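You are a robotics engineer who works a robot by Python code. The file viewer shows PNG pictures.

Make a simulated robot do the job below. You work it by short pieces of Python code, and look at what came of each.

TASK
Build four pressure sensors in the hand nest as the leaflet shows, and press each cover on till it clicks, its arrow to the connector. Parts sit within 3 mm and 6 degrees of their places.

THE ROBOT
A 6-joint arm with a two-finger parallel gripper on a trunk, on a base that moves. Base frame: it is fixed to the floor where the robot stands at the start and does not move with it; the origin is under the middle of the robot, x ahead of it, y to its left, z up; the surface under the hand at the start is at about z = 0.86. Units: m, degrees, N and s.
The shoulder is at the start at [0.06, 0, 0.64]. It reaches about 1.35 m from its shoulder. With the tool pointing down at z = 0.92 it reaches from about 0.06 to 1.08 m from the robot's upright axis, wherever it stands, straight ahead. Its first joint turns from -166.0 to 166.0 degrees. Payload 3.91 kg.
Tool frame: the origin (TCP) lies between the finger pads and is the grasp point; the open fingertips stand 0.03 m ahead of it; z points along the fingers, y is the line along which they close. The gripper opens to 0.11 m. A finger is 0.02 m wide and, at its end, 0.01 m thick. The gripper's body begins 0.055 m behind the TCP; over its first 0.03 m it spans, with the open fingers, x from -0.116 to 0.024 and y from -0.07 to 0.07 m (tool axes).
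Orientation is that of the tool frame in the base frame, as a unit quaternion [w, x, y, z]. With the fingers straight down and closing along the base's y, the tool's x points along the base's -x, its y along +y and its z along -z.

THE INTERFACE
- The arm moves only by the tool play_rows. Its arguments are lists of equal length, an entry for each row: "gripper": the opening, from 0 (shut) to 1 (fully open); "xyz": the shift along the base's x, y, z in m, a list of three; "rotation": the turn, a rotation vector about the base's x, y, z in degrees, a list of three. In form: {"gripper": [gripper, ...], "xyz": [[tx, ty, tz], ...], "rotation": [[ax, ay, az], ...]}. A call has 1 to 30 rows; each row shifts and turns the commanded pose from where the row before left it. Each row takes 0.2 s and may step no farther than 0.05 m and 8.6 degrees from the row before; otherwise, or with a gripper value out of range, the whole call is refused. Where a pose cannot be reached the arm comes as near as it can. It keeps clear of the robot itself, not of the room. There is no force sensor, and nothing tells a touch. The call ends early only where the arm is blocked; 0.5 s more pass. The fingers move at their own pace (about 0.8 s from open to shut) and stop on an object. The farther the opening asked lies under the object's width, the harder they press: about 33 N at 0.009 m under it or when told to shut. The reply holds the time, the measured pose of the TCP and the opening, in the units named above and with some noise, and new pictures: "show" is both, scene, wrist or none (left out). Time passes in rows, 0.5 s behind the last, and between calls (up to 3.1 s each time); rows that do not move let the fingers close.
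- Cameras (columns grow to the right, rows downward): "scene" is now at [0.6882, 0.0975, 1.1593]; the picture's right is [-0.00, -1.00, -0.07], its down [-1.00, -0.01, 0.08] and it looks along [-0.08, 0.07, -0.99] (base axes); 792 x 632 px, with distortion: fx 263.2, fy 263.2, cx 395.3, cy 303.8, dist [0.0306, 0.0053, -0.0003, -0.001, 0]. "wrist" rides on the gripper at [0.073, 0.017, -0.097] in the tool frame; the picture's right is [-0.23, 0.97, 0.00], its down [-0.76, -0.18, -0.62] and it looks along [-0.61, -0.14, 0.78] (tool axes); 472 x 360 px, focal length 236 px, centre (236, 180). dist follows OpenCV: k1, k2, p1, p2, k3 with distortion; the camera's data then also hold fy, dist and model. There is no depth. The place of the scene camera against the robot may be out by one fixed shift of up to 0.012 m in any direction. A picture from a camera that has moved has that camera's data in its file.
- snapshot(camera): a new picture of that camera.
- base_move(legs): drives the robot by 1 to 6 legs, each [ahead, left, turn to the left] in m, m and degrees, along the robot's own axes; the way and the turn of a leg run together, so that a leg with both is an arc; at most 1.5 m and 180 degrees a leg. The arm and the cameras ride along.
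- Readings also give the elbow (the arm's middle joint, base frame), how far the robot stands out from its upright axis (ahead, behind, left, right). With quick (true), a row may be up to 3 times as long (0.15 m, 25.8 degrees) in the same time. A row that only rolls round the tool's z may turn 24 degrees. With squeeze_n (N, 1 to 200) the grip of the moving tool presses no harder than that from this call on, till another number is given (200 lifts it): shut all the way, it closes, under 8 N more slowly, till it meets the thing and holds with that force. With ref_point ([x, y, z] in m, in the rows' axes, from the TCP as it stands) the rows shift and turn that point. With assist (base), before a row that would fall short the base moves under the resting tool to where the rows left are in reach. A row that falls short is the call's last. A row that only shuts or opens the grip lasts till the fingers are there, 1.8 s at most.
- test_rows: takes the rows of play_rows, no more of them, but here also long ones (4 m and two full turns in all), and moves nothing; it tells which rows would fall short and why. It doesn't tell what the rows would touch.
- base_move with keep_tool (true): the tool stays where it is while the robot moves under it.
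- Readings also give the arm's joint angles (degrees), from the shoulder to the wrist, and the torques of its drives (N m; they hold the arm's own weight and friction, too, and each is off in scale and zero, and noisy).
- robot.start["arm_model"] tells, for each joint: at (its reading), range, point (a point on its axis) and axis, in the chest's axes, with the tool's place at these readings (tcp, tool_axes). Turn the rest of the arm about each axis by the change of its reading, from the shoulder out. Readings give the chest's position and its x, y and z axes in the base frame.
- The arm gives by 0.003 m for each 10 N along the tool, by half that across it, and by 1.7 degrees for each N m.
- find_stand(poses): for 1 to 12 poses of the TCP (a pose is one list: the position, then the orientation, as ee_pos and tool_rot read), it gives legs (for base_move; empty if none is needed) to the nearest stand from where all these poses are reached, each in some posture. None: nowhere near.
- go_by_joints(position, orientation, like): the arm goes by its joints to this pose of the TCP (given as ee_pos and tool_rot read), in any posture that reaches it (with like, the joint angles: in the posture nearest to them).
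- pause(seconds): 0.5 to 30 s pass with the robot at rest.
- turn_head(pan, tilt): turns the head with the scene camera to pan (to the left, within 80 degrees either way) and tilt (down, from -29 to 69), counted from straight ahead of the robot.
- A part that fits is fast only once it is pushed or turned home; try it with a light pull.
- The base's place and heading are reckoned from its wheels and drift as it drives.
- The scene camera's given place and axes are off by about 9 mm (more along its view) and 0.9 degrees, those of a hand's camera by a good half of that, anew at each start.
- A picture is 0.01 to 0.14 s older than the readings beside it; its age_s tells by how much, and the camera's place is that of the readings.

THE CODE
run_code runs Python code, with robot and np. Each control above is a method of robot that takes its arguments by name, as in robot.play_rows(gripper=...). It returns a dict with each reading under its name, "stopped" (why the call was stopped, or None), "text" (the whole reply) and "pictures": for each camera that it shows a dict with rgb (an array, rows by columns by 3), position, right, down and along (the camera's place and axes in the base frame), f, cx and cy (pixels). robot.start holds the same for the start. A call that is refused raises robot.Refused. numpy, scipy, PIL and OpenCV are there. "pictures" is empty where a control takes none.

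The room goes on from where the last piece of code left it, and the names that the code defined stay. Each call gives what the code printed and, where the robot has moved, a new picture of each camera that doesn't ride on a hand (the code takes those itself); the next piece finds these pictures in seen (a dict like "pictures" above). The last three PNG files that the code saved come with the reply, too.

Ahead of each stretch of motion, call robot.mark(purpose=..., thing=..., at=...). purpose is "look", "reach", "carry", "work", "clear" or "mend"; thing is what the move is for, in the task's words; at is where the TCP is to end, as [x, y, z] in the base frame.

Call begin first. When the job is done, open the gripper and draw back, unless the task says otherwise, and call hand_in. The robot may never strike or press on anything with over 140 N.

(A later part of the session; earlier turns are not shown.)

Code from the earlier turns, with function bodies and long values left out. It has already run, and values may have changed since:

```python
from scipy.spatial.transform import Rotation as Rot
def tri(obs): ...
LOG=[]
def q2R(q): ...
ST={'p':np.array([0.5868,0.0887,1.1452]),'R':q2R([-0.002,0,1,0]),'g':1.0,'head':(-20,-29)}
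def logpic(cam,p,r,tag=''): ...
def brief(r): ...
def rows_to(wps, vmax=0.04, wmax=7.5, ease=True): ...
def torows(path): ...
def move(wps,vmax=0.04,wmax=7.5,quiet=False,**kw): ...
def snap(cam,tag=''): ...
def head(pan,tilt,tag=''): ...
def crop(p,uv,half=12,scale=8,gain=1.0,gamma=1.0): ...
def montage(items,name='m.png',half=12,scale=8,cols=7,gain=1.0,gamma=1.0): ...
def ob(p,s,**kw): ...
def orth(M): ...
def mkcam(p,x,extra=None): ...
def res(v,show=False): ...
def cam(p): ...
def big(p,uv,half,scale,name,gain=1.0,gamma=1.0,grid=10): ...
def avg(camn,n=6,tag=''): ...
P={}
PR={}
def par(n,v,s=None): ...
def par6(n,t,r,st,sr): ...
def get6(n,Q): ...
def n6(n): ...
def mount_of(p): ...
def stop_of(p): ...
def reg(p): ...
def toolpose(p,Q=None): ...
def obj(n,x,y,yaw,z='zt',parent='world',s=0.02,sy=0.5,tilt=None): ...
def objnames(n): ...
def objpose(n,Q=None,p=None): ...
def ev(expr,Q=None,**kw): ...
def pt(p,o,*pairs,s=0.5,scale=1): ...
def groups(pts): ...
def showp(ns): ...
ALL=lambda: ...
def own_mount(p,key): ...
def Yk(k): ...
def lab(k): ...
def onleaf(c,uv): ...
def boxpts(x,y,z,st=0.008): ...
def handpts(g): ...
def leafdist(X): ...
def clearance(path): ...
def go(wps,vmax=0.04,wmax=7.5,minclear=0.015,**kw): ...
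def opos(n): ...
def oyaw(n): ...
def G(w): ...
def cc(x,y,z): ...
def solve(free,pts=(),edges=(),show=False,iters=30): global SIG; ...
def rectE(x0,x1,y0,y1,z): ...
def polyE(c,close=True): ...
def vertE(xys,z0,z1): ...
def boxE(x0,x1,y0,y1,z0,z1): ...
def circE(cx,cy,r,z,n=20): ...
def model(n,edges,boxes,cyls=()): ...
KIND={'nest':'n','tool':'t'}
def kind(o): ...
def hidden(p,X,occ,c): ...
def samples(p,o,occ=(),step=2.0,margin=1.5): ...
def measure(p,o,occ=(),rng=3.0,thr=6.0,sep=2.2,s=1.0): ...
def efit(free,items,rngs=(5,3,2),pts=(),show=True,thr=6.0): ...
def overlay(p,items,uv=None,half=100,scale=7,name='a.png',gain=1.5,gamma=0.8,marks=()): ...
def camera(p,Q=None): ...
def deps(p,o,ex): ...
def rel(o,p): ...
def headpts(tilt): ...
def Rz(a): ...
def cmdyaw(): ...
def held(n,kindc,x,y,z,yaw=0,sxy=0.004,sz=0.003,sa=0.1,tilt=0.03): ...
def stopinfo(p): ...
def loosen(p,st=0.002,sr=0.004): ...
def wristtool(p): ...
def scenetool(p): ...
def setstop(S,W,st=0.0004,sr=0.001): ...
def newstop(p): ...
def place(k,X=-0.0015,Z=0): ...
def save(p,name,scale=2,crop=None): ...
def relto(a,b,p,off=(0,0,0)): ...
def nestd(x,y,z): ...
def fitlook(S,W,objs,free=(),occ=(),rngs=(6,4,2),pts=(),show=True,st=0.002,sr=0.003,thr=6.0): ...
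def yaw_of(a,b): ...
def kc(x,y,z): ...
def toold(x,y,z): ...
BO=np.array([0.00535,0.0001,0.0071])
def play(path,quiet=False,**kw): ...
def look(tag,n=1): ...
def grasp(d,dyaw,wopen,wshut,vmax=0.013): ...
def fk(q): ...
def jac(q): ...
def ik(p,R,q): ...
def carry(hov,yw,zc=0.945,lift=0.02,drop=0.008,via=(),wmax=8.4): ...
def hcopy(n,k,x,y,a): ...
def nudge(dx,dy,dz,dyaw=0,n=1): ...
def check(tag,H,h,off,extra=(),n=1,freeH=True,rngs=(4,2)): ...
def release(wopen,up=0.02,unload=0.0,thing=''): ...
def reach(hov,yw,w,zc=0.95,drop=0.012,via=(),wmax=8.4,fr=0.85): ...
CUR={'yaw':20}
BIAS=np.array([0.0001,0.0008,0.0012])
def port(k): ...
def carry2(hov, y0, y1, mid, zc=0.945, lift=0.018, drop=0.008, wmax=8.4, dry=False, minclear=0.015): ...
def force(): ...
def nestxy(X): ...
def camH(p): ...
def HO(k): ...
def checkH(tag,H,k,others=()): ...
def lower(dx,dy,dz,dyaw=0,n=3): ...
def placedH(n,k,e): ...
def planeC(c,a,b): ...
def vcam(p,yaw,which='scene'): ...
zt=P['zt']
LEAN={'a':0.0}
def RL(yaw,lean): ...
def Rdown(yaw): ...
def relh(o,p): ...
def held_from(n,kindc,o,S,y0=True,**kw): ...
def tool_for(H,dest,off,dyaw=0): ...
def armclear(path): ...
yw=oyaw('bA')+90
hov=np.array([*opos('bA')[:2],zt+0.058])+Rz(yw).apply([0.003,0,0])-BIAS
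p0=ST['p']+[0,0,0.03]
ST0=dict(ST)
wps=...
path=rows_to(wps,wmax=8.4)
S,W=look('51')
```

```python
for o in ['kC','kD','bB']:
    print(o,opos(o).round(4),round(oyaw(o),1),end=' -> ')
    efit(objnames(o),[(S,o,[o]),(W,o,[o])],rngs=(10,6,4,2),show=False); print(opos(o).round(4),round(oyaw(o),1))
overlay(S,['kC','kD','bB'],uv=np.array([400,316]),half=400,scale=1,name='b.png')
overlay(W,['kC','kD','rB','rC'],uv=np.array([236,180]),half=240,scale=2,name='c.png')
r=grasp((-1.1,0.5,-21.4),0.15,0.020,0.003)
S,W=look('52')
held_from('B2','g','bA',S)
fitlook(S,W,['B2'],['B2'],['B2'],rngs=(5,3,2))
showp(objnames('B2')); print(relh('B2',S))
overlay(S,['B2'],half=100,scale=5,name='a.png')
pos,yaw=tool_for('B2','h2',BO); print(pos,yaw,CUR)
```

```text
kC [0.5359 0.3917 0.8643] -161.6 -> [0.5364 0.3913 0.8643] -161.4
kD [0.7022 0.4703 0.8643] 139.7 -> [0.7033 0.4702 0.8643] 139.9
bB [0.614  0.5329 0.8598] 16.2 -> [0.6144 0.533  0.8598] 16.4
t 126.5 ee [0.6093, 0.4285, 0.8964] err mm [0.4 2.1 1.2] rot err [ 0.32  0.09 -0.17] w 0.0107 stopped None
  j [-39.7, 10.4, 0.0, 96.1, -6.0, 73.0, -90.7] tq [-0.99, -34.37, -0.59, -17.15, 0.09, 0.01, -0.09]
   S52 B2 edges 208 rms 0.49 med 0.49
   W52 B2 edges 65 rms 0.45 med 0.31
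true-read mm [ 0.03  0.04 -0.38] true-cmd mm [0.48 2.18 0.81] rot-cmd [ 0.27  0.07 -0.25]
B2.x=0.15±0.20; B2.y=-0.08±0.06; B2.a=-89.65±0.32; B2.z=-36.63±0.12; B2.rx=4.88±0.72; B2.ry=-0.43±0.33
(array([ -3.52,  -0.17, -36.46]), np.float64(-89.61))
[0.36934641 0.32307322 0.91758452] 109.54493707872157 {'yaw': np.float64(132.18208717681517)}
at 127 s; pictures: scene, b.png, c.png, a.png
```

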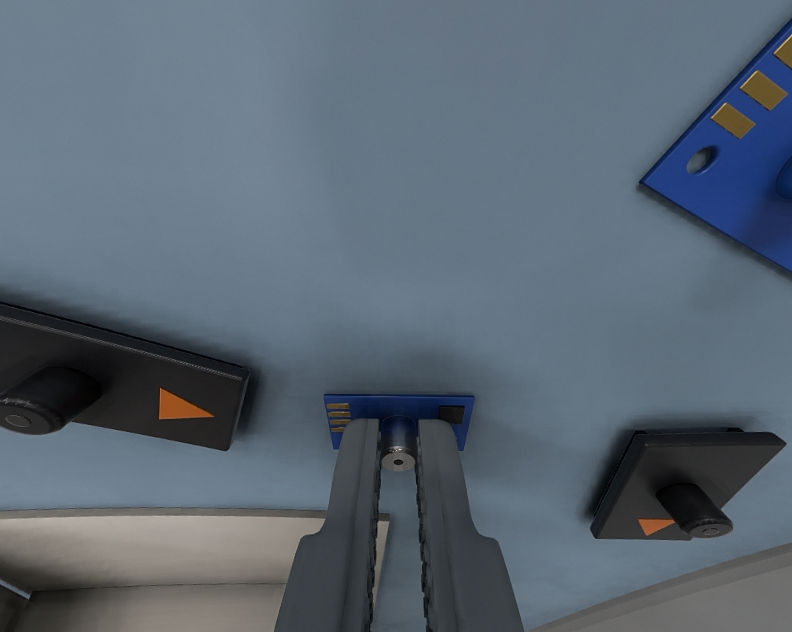

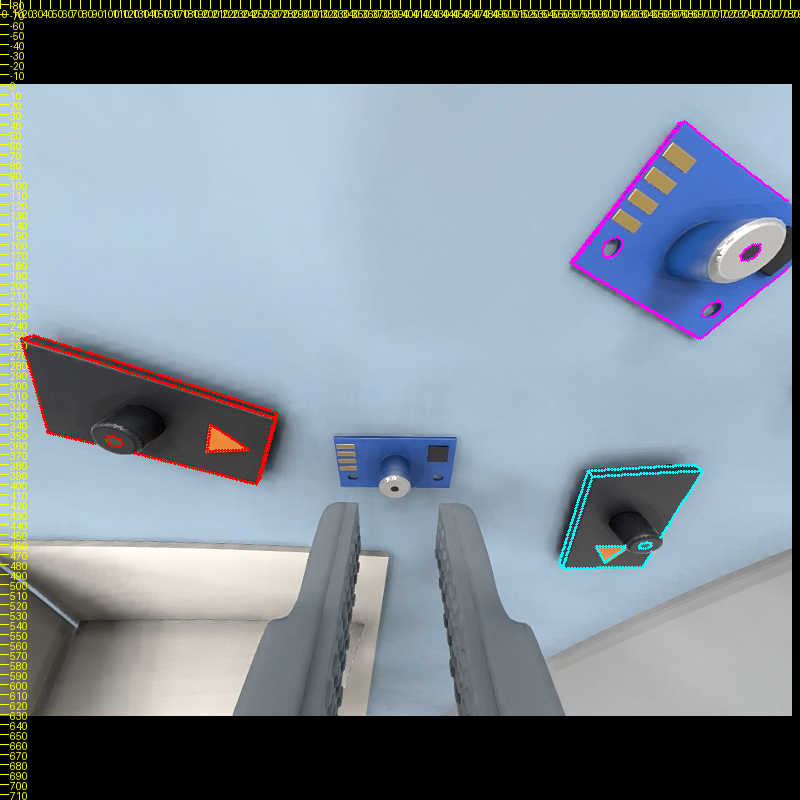

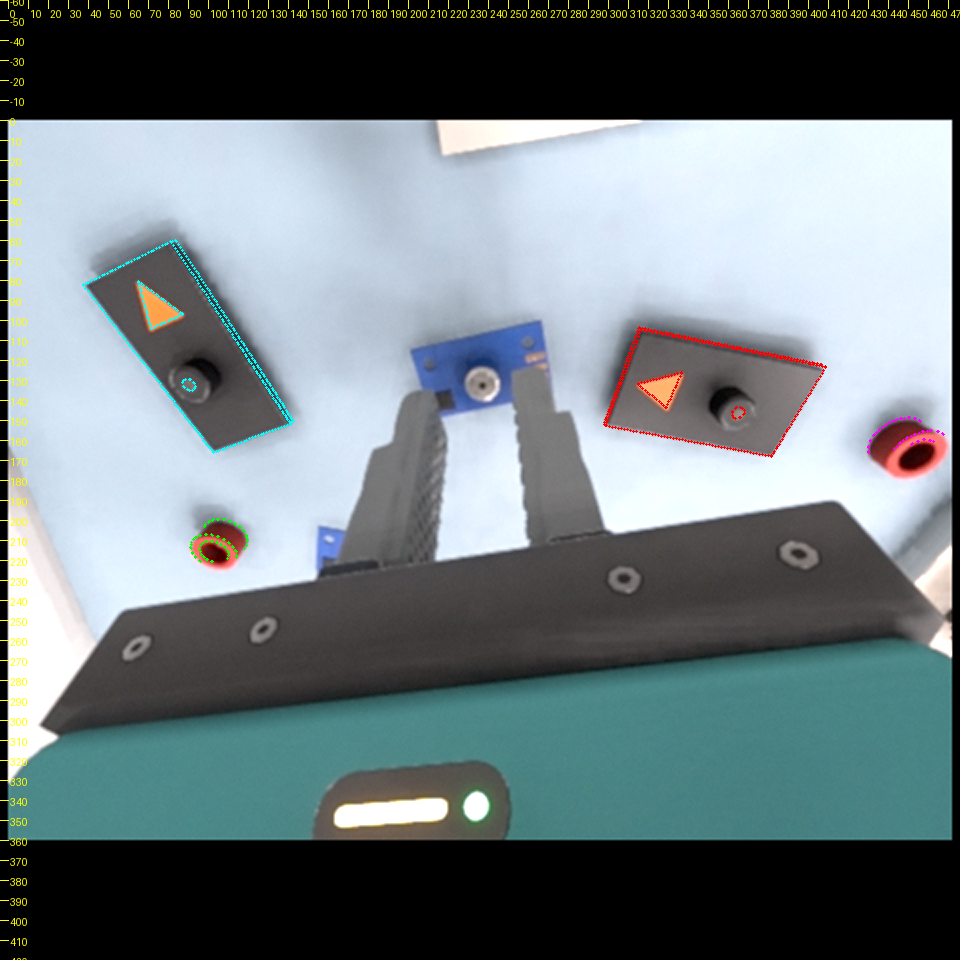

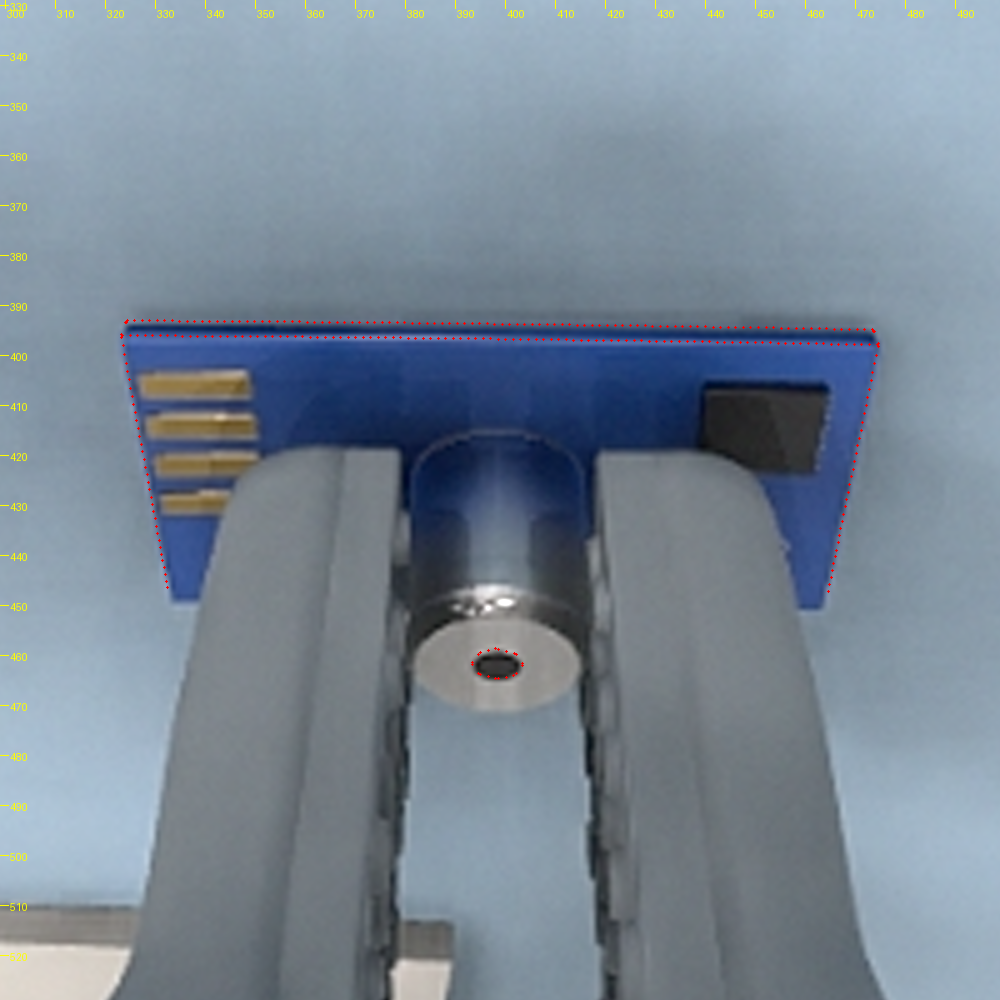

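```python
hov=pos+[0,0,0.0175]-BIAS; y0=cmdyaw()
mid=[(0.597,0.445,0.924,y0),(0.563,0.472,0.936,128),(0.49,0.44,0.946,121),(0.40,0.35,0.946,112),(hov[0]+0.008,hov[1]+0.007,0.945,yaw)]
print(carry2(hov,y0,yaw,mid,dry=True))
robot.mark(purpose="carry",thing="blue board into housing 2",at=list(pos))
r=carry2(hov,y0,yaw,mid,minclear=0.025)
S,W,e=check('53','B2','h2',BO,extra=['h1','k1','h3'])
overlay(S,['B2',('h2',['B2'])],half=160,scale=3,name='a.png'); overlay(W,['B2',('h2',['B2'])],half=80,scale=6,name='b.png')
```

```text
(12, np.float64(0.02800562576058392))
rows 12 leaflet clearance 0.028
t 129.3 ee [0.3706, 0.3233, 0.9373] err mm [1.4 1.  3.4] rot err [ 0.23  0.08 -0.14] w 0.0107 stopped None
  j [-48.6, -12.8, 0.0, 116.7, -5.2, 78.9, -59.6] tq [-1.36, -10.73, -0.94, -17.52, 0.13, -0.14, -0.04]
true-read mm [-0.62  0.39 -2.04] true-cmd mm [0.74 1.41 1.37] rot-cmd [ 0.14  0.12 -0.17]
B2.x=0.69±0.24; B2.y=-0.15±0.06; B2.a=-89.26±0.35; B2.z=-35.92±0.14; B2.rx=4.87±0.83; B2.ry=-1.29±0.35; h2.x=-1.60±0.07; h2.y=39.91±0.07; h2.a=-0.55±0.11
REL (array([ 1.  ,  1.05, 18.32]), array([-0.95, -1.15,  0.57]))
at 129 s; pictures: scene, a.png, b.png
```

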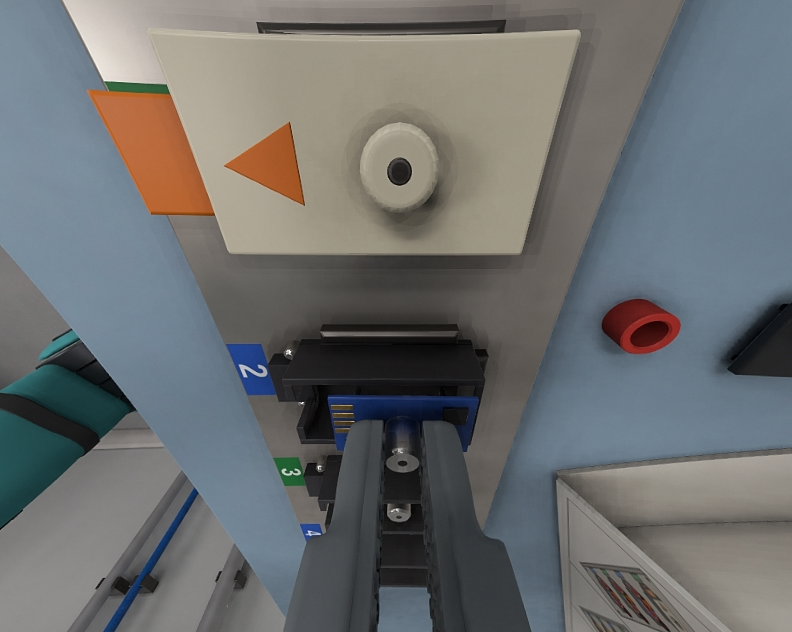

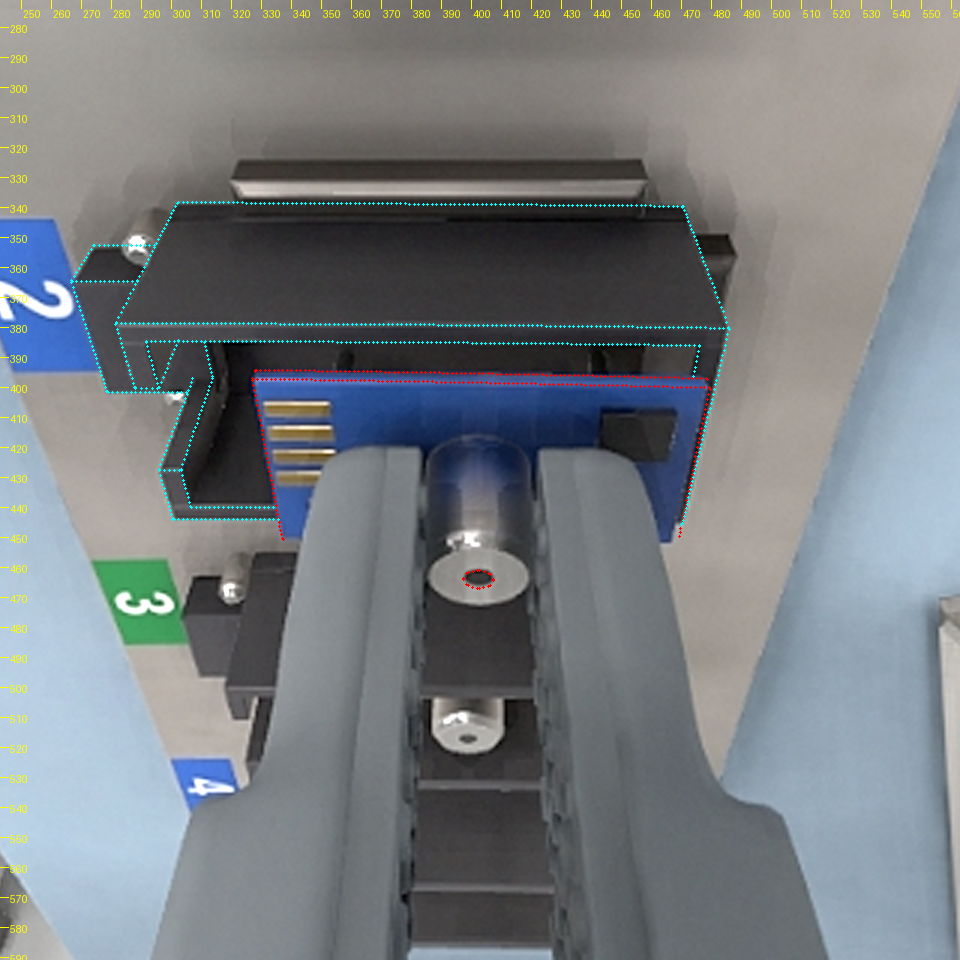

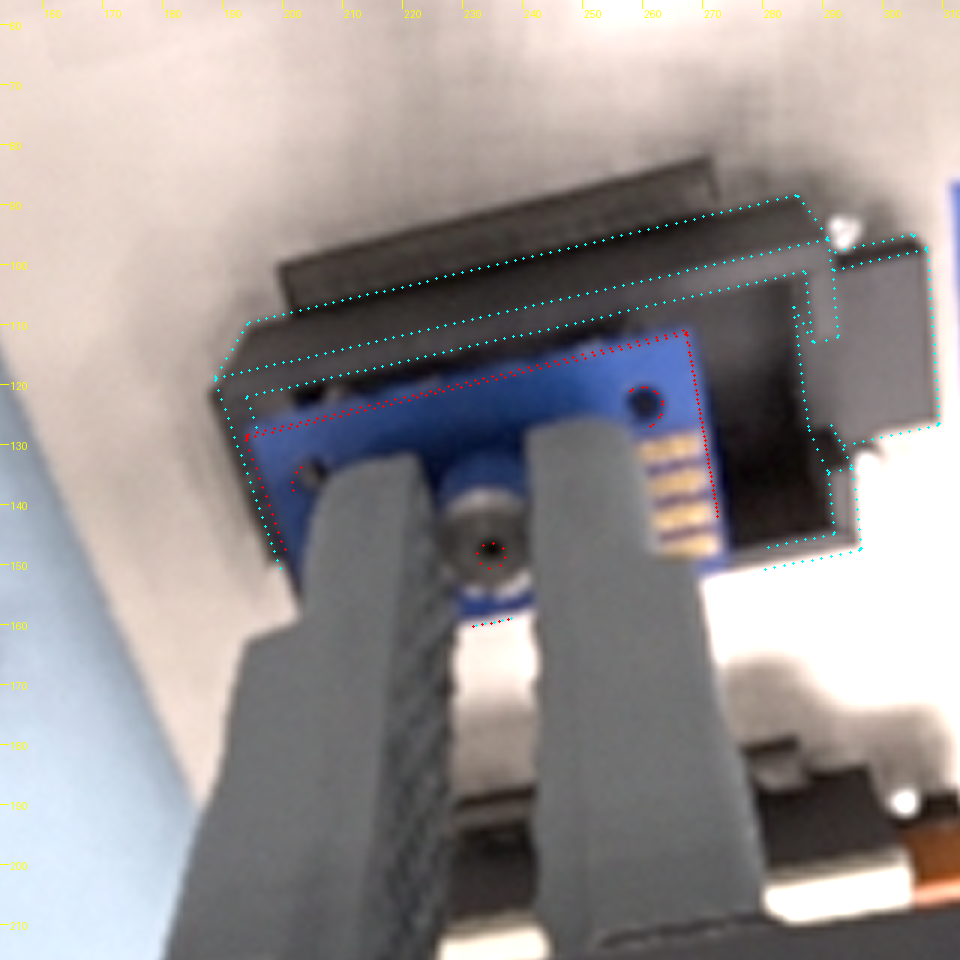

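```python
for t in ['44','45','46','47','48','49','50','51','52','53']:
    S_=globals()['S'+t]; W_=globals()['W'+t]
    Rs=np.array([S_['right'],S_['down'],S_['along']]).T; Rw=np.array([W_['right'],W_['down'],W_['along']]).T
    print(t,S_['head'],S_['mk'],np.round(Rot.from_matrix(Rw.T@Rs).as_rotvec(degrees=True),2),np.round(Rw.T@(np.array(S_['position'])-W_['position'])*1e3,1))
im=np.hstack([np.clip(globals()['S'+t]['rgb'][380:632,300:500],0,255) for t in ['50','51','52','53']]); save(im,'a.png',2)
im=np.hstack([np.clip(globals()['W'+t]['rgb'][90:220,170:300],0,255) for t in ['48','52','53']]); save(im,'b.png',4)
```

```text
44 (0.0, 25.1) mS_0_25 [  2.27 -87.85 141.91] [ 12.5  53.7 145.5]
45 (0.0, 25.1) mS_0_25 [  2.28 -87.89 141.77] [ 12.1  53.1 146.5]
46 (0.0, 25.1) mS_0_25 [  2.39 -88.1  141.86] [ 14.1  52.9 145.3]
47 (0.0, 25.1) mS_0_25 [  2.17 -88.06 141.92] [ 14.4  52.5 146.4]
48 (0.0, 25.1) mS_0_25 [  2.22 -88.11 141.85] [ 13.5  53.2 145.7]
49 (0.0, 25.1) mS_0_25 [  2.14 -87.93 141.87] [ 13.1  53.3 145.8]
50 (0.0, 25.1) mS_0_25 [  2.07 -87.87 141.88] [ 13.6  52.5 145.9]
51 (0.0, 25.1) mS_0_25 [  2.25 -87.95 141.87] [ 13.3  53.7 145.5]
52 (0.0, 25.1) mS_0_25 [  2.24 -87.97 141.88] [ 13.9  53.  145.5]
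53 (0.0, 25.1) mS_0_25 [  2.14 -87.94 141.9 ] [ 13.2  52.9 145.6]
at 129 s; pictures: a.png, b.png
```

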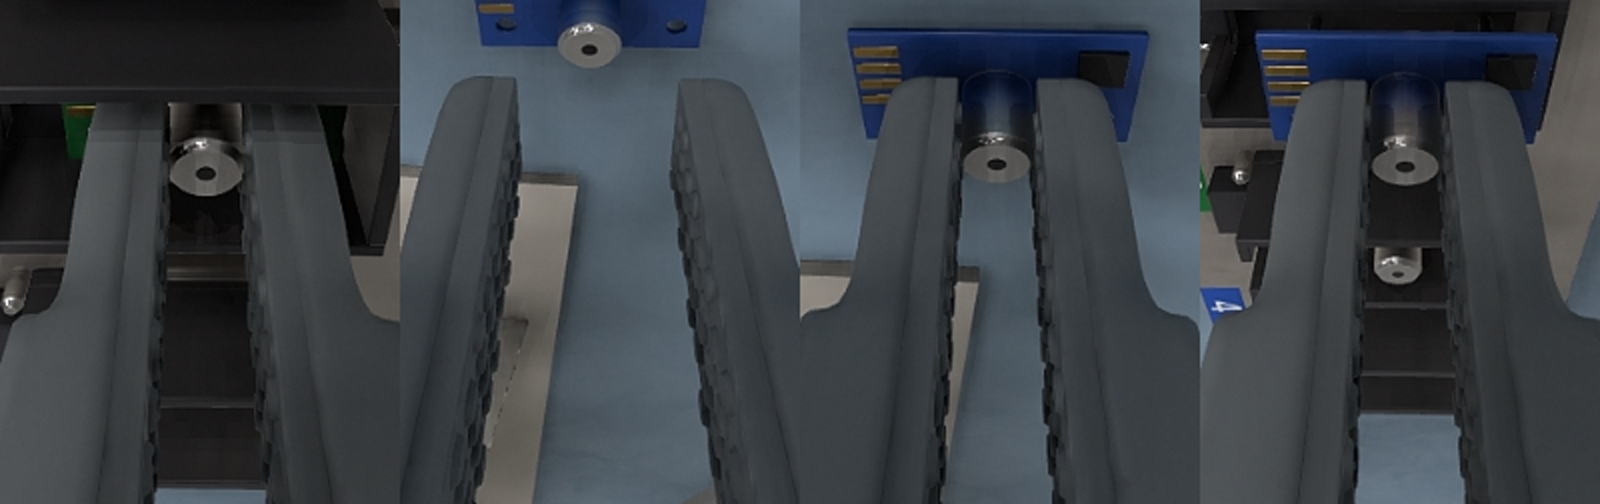

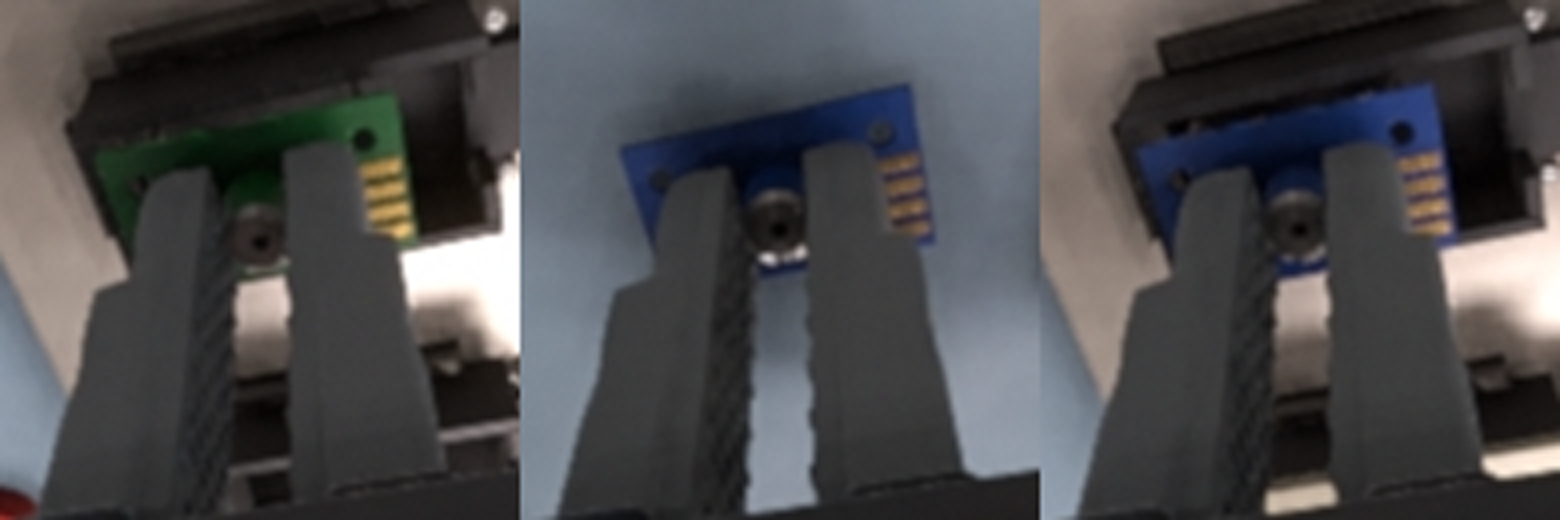

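```python
def refit(H,h,off,pairs,extra=(),rngs=(3,2,1.5)):
    S,W=pairs[-1]
    its=[(p,H,[H]) for pr in pairs[:-1] for p in pr]+[(p,o,[h,H,'nest']+list(extra)) for p in (S,W) for o in ('nest',h,H)]
    keep={n:PR[n] for n in n6(S['sk'])}
    for n in keep: PR[n]=(keep[n][0],0.002 if '.t' in n else 0.003)
    efit(n6(S['sk'])+objnames(H)+objnames(h),its,rngs=rngs,show=True); PR.update(keep)
    showp(objnames(H)+objnames(h)); e=relto(H,h,S,off); print('REL',e); return e
for k in objnames('B2'): P[k]=PR[k][0]
showp(objnames('B2')); P['B2.y']=0
e=refit('B2','h2',BO,[(S52,W52),(S53,W53)],extra=['h1','k1','h3'],rngs=(5,3,2))
overlay(W52,['B2'],uv=np.array([235,140]),half=50,scale=9,name='a.png'); overlay(S52,['B2'],uv=np.array([400,430]),half=90,scale=6,name='b.png'); overlay(S53,['B2',('h2',['B2'])],uv=np.array([400,410]),half=100,scale=5,name='c.png')
```

```text
B2.x=0.20±0.24; B2.y=0.31±0.06; B2.a=-89.83±0.35; B2.z=-36.38±0.14; B2.rx=5.75±0.83; B2.ry=0.12±0.35
   S52 B2 edges 208 rms 0.58 med 0.42
   W52 B2 edges 65 rms 0.39 med 0.31
   S53 nest edges 260 rms 0.29 med 0.12
   S53 h2 edges 356 rms 0.57 med 0.41
   S53 B2 edges 203 rms 0.70 med 0.32
   W53 nest edges 197 rms 0.57 med 0.41
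   W53 h2 edges 171 rms 0.65 med 0.36
   W53 B2 edges 65 rms 0.50 med 0.42
B2.x=0.28±0.14; B2.y=-0.04±0.04; B2.a=-89.70±0.23; B2.z=-36.50±0.08; B2.rx=5.30±0.54; B2.ry=-0.64±0.23; h2.x=-1.64±0.08; h2.y=39.82±0.07; h2.a=-0.58±0.11
REL (array([ 0.9 ,  0.67, 17.73]), array([-0.53, -0.52,  0.13]))
at 129 s; pictures: a.png, b.png, c.png
```

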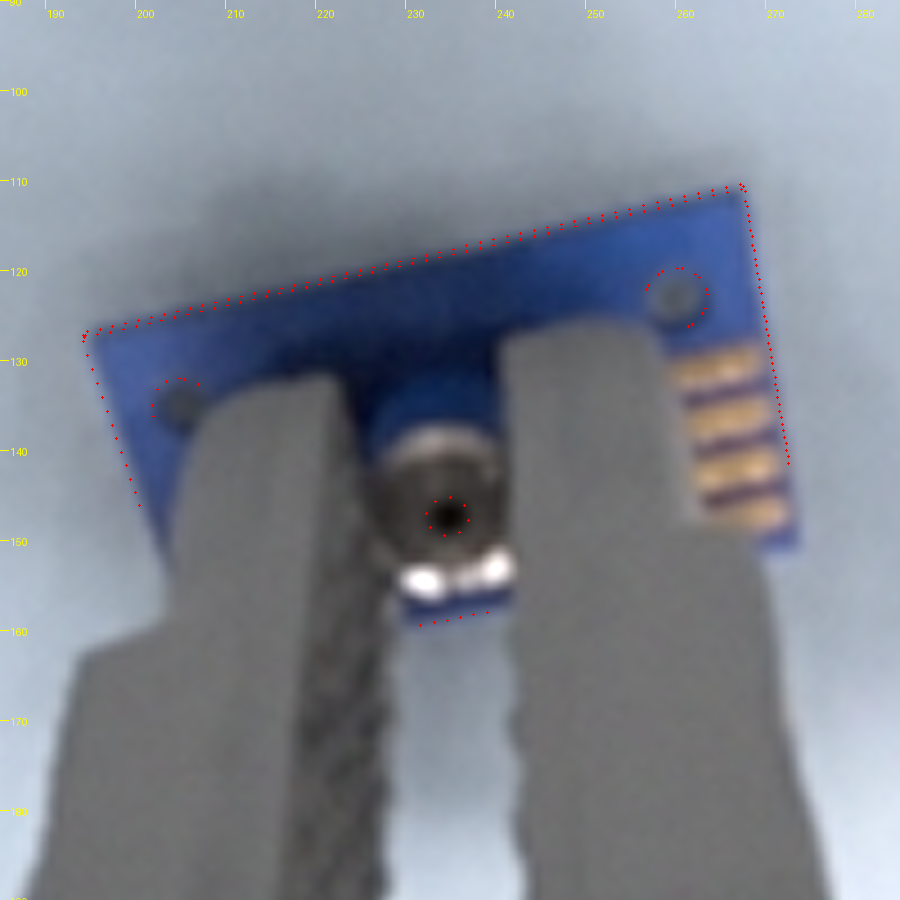

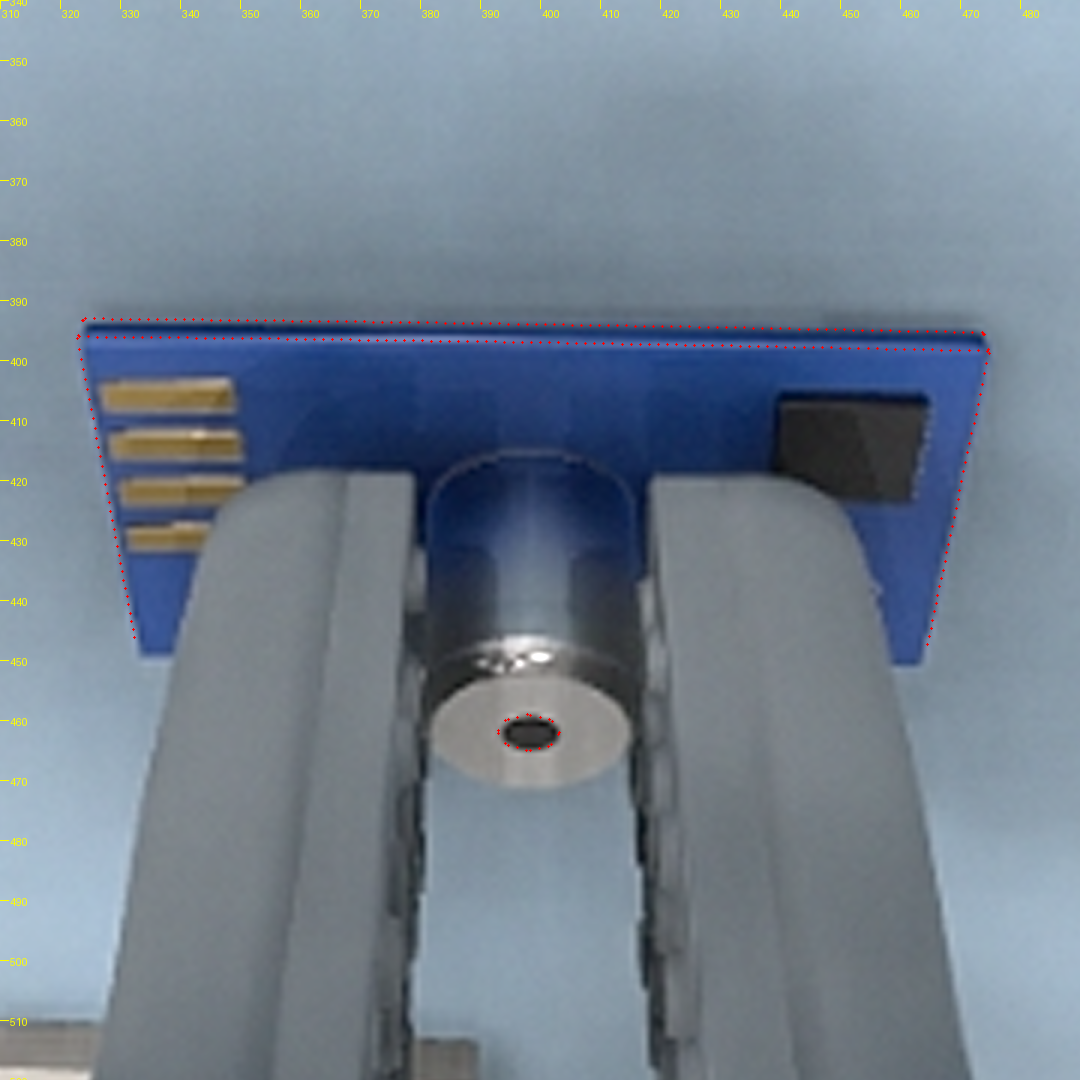

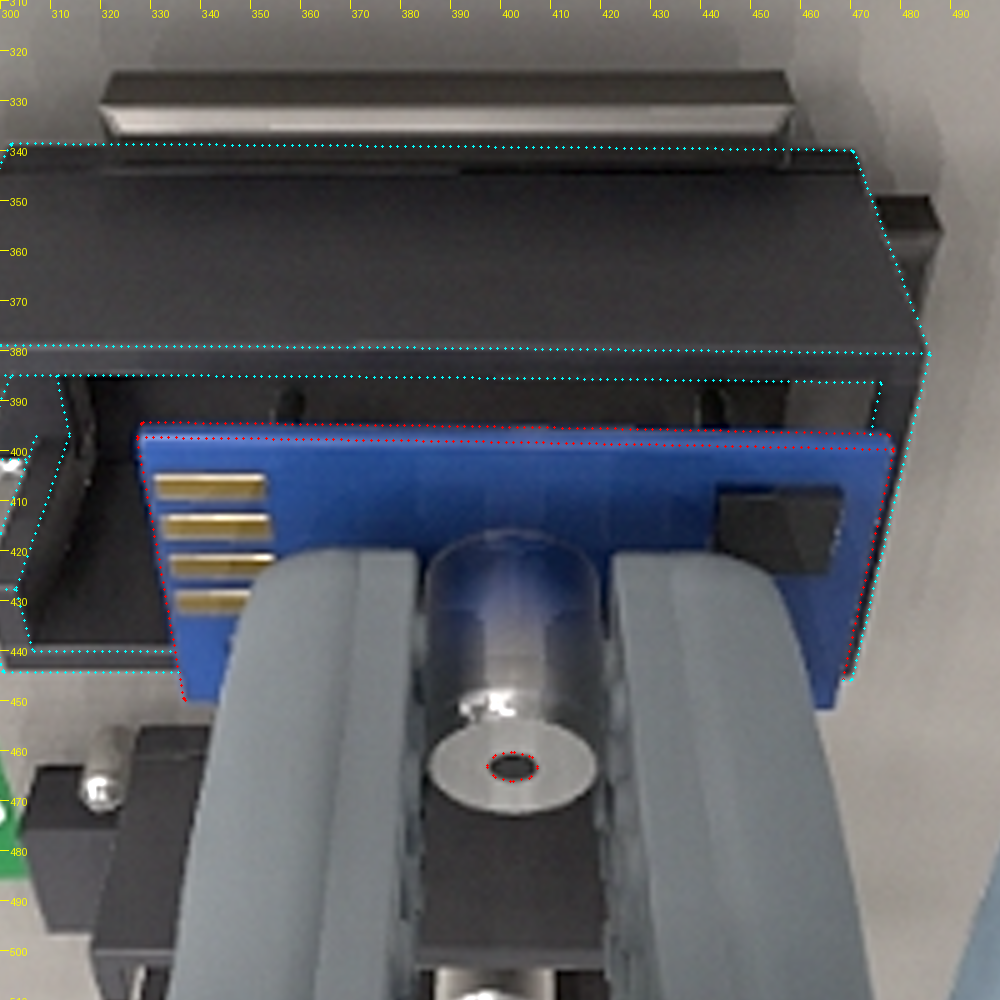

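```python
r=lower(-0.75,-0.4,-11,-0.1,n=3)
S,W,e=check('54','B2','h2',BO,extra=['h1','k1','h3'],freeH=False)
overlay(S,['B2',('h2',['B2'])],half=160,scale=3,name='a.png'); overlay(W,['B2',('h2',['B2'])],half=80,scale=6,name='b.png')
```

```text
t 130.2 ee [0.3687, 0.3235, 0.9251] err mm [0.  1.9 2.2] rot err [ 0.23  0.08 -0.04] w 0.0107 stopped None
  j [-48.7, -12.7, 0.0, 117.9, -5.2, 77.7, -59.5] tq [-0.81, -10.28, -0.66, -17.12, 0.15, -0.08, -0.12]
true-read mm [ 0.43 -0.42 -1.25] true-cmd mm [0.45 1.44 0.96] rot-cmd [ 0.03  0.01 -0.05]
B2.x=0.28; B2.y=-0.04; B2.a=-89.70; B2.z=-36.50; B2.rx=5.30; B2.ry=-0.64; h2.x=-1.57±0.07; h2.y=39.93±0.06; h2.a=-0.55±0.10
REL (array([-0.12,  0.18,  6.38]), array([-0.66, -0.6 ,  0.12]))
at 130 s; pictures: scene, a.png, b.png
```

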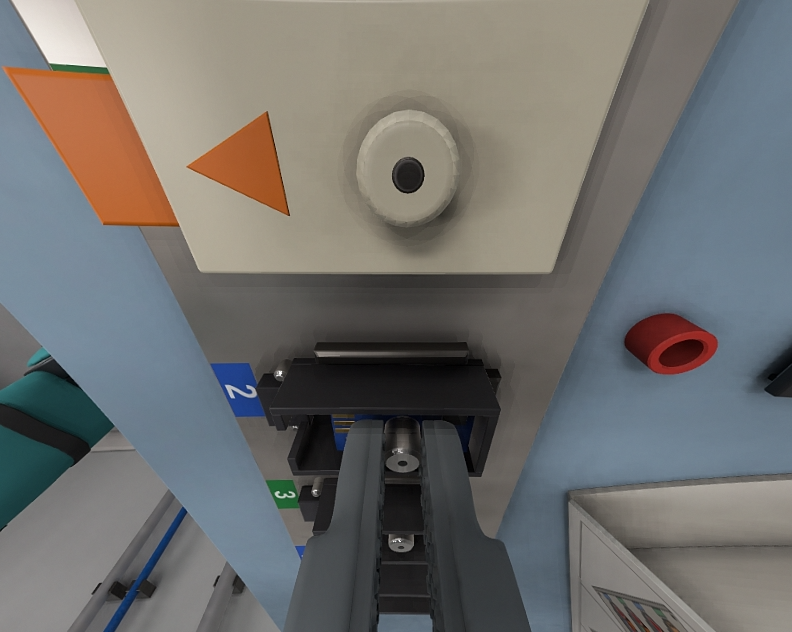

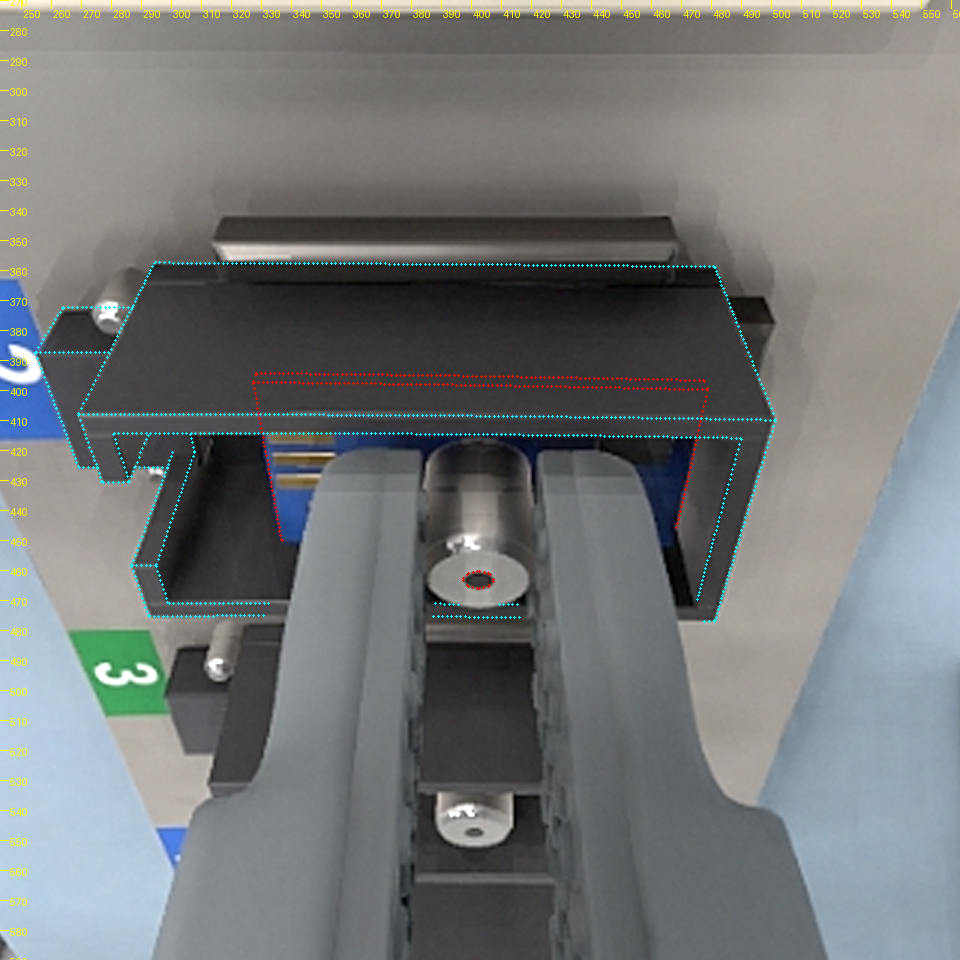

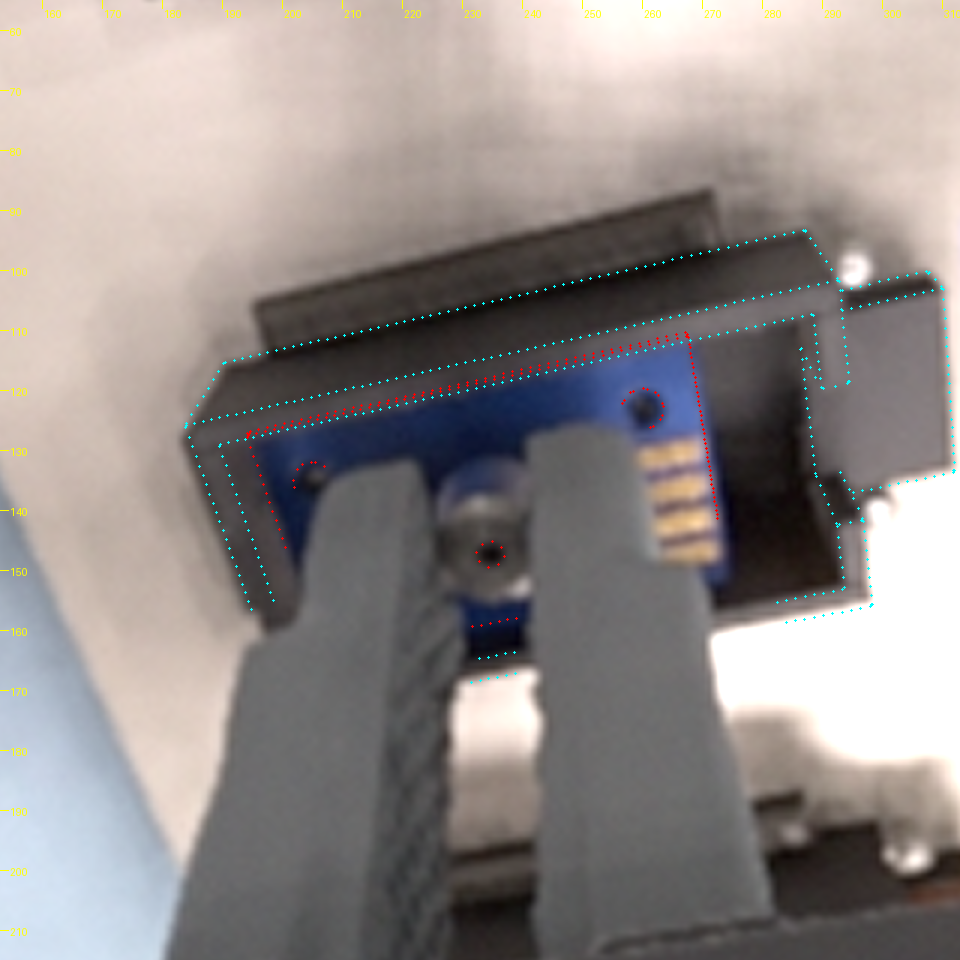

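```python
r=lower(0.1,-0.1,-(e[0][2]+0.8),0,n=3)
S,W,e=check('55','B2','h2',BO,extra=['h1','k1','h3'],freeH=False)
overlay(S,['B2',('h2',['B2'])],half=160,scale=3,name='a.png')
```

```text
t 131.1 ee [0.3691, 0.3232, 0.9193] err mm [0.3 1.6 3.6] rot err [ 0.14  0.14 -0.04] w 0.0107 stopped None
  j [-48.7, -12.5, 0.0, 118.4, -5.2, 77.0, -59.4] tq [-0.44, -9.35, -1.14, -15.98, 0.26, -0.12, 0.01]
true-read mm [ 0.5   0.33 -1.54] true-cmd mm [0.79 1.95 2.05] rot-cmd [ 0.14  0.11 -0.01]
B2.x=0.28; B2.y=-0.04; B2.a=-89.70; B2.z=-36.50; B2.rx=5.30; B2.ry=-0.64; h2.x=-1.58±0.06; h2.y=40.15±0.06; h2.a=-0.54±0.10
REL (array([0.46, 0.32, 0.28]), array([-0.52, -0.55,  0.15]))
at 131 s; pictures: scene, a.png
```

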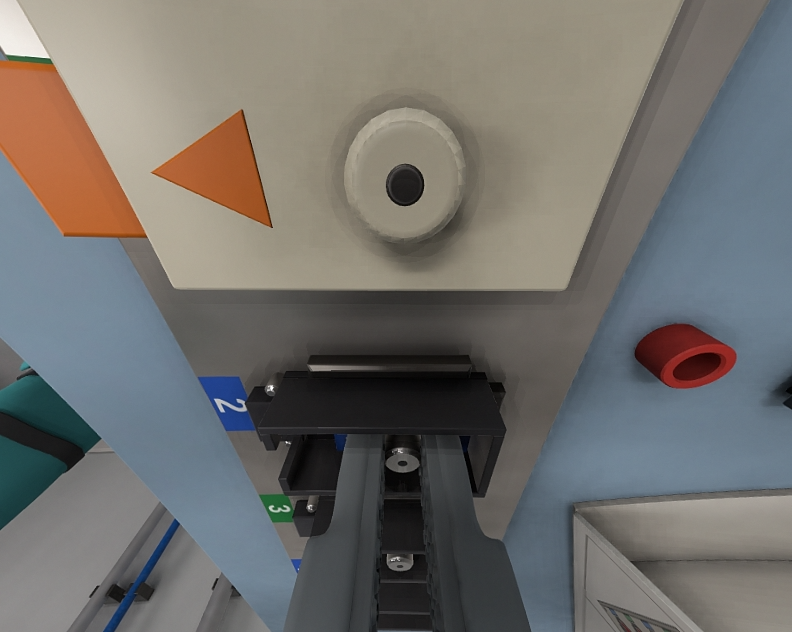

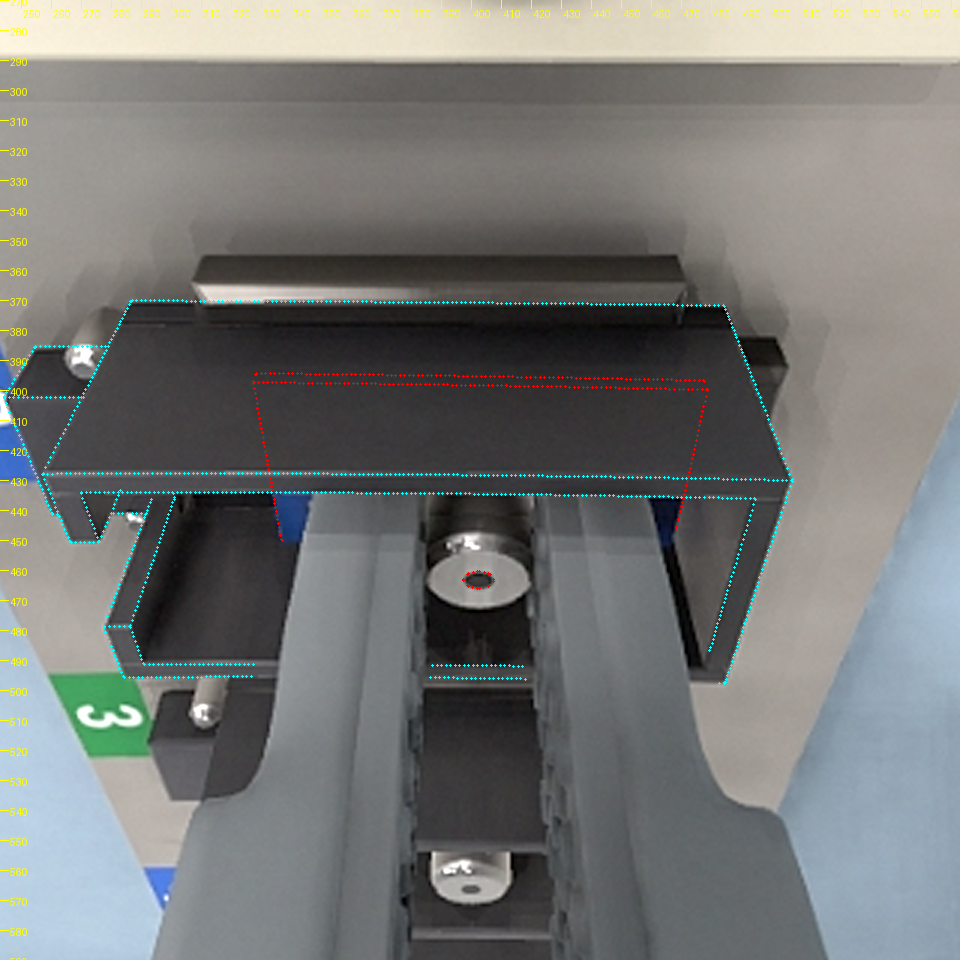

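```python
KIND['g2']='g'; obj('g2',0.00546,0.0001,0,z=(0.00726,0.001),parent='h2',s=0.001,sy=0.02)
p0=ST['p']+[0,0,0.027]; y0=cmdyaw(); yw=oyaw('bB')+90
hov=np.array([*opos('bB')[:2],zt+0.058])-BIAS
ST0=dict(ST); ST['p']=p0
wps=[(p0+[0.008,0.007,0.005],RL(y0,6),G(0.015)),([0.48,0.43,0.952],RL(108,3),G(0.024)),([hov[0]-0.016,hov[1]-0.012,0.935],RL(yw,0),G(0.024)),(hov+[0,0,0.008],RL(yw,0),G(0.024),0.02),(hov,RL(yw,0),G(0.024),0.012)]
path=rows_to(wps,wmax=8.4); ST.update(ST0)
print([round(float(clearance([q])),3) for q in path],armclear(path))
assert clearance(path)>0.025
release(0.015,up=0.027,thing='blue board in housing 2')
robot.mark(purpose="reach",thing="blue board for place 4",at=[hov[0],hov[1],zt+0.0355])
r=go(wps,wmax=8.4); CUR['yaw']=yw; LEAN['a']=0
S,W=look('56')
fitlook(S,W,['bB'],['bB'],['bB'],rngs=(8,5,3,2))
print(relh('bB',S))
overlay(S,['bB'],half=100,scale=5,name='a.png'); overlay(W,['bB'],half=80,scale=6,name='b.png')
```

```text
[0.114, 0.102, 0.089, 0.068, 0.056, 0.056, 0.062, 0.074, 0.085, 0.094, 0.095] 0.13778633678140378
rows 11 leaflet clearance 0.056
t 135.4 ee [0.6139, 0.5329, 0.9177] err mm [-0.4  0.7  1.1] rot err [ 0.21  0.28 -0.12] w 0.0239 stopped None
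  j [-43.9, 17.2, 0.0, 84.5, 0.2, 78.2, -62.5] tq [-1.62, -41.54, -0.9, -17.41, 0.12, -0.16, -0.04]
   S56 bB edges 121 rms 0.25 med 0.09
   W56 bB edges 75 rms 0.44 med 0.22
true-read mm [0.49 0.6  0.93] true-cmd mm [0.07 1.25 2.02] rot-cmd [ 0.1   0.26 -0.05]
(array([ -0.2 ,   0.48, -58.82]), np.float64(-89.98))
at 135 s; pictures: scene, a.png, b.png
```

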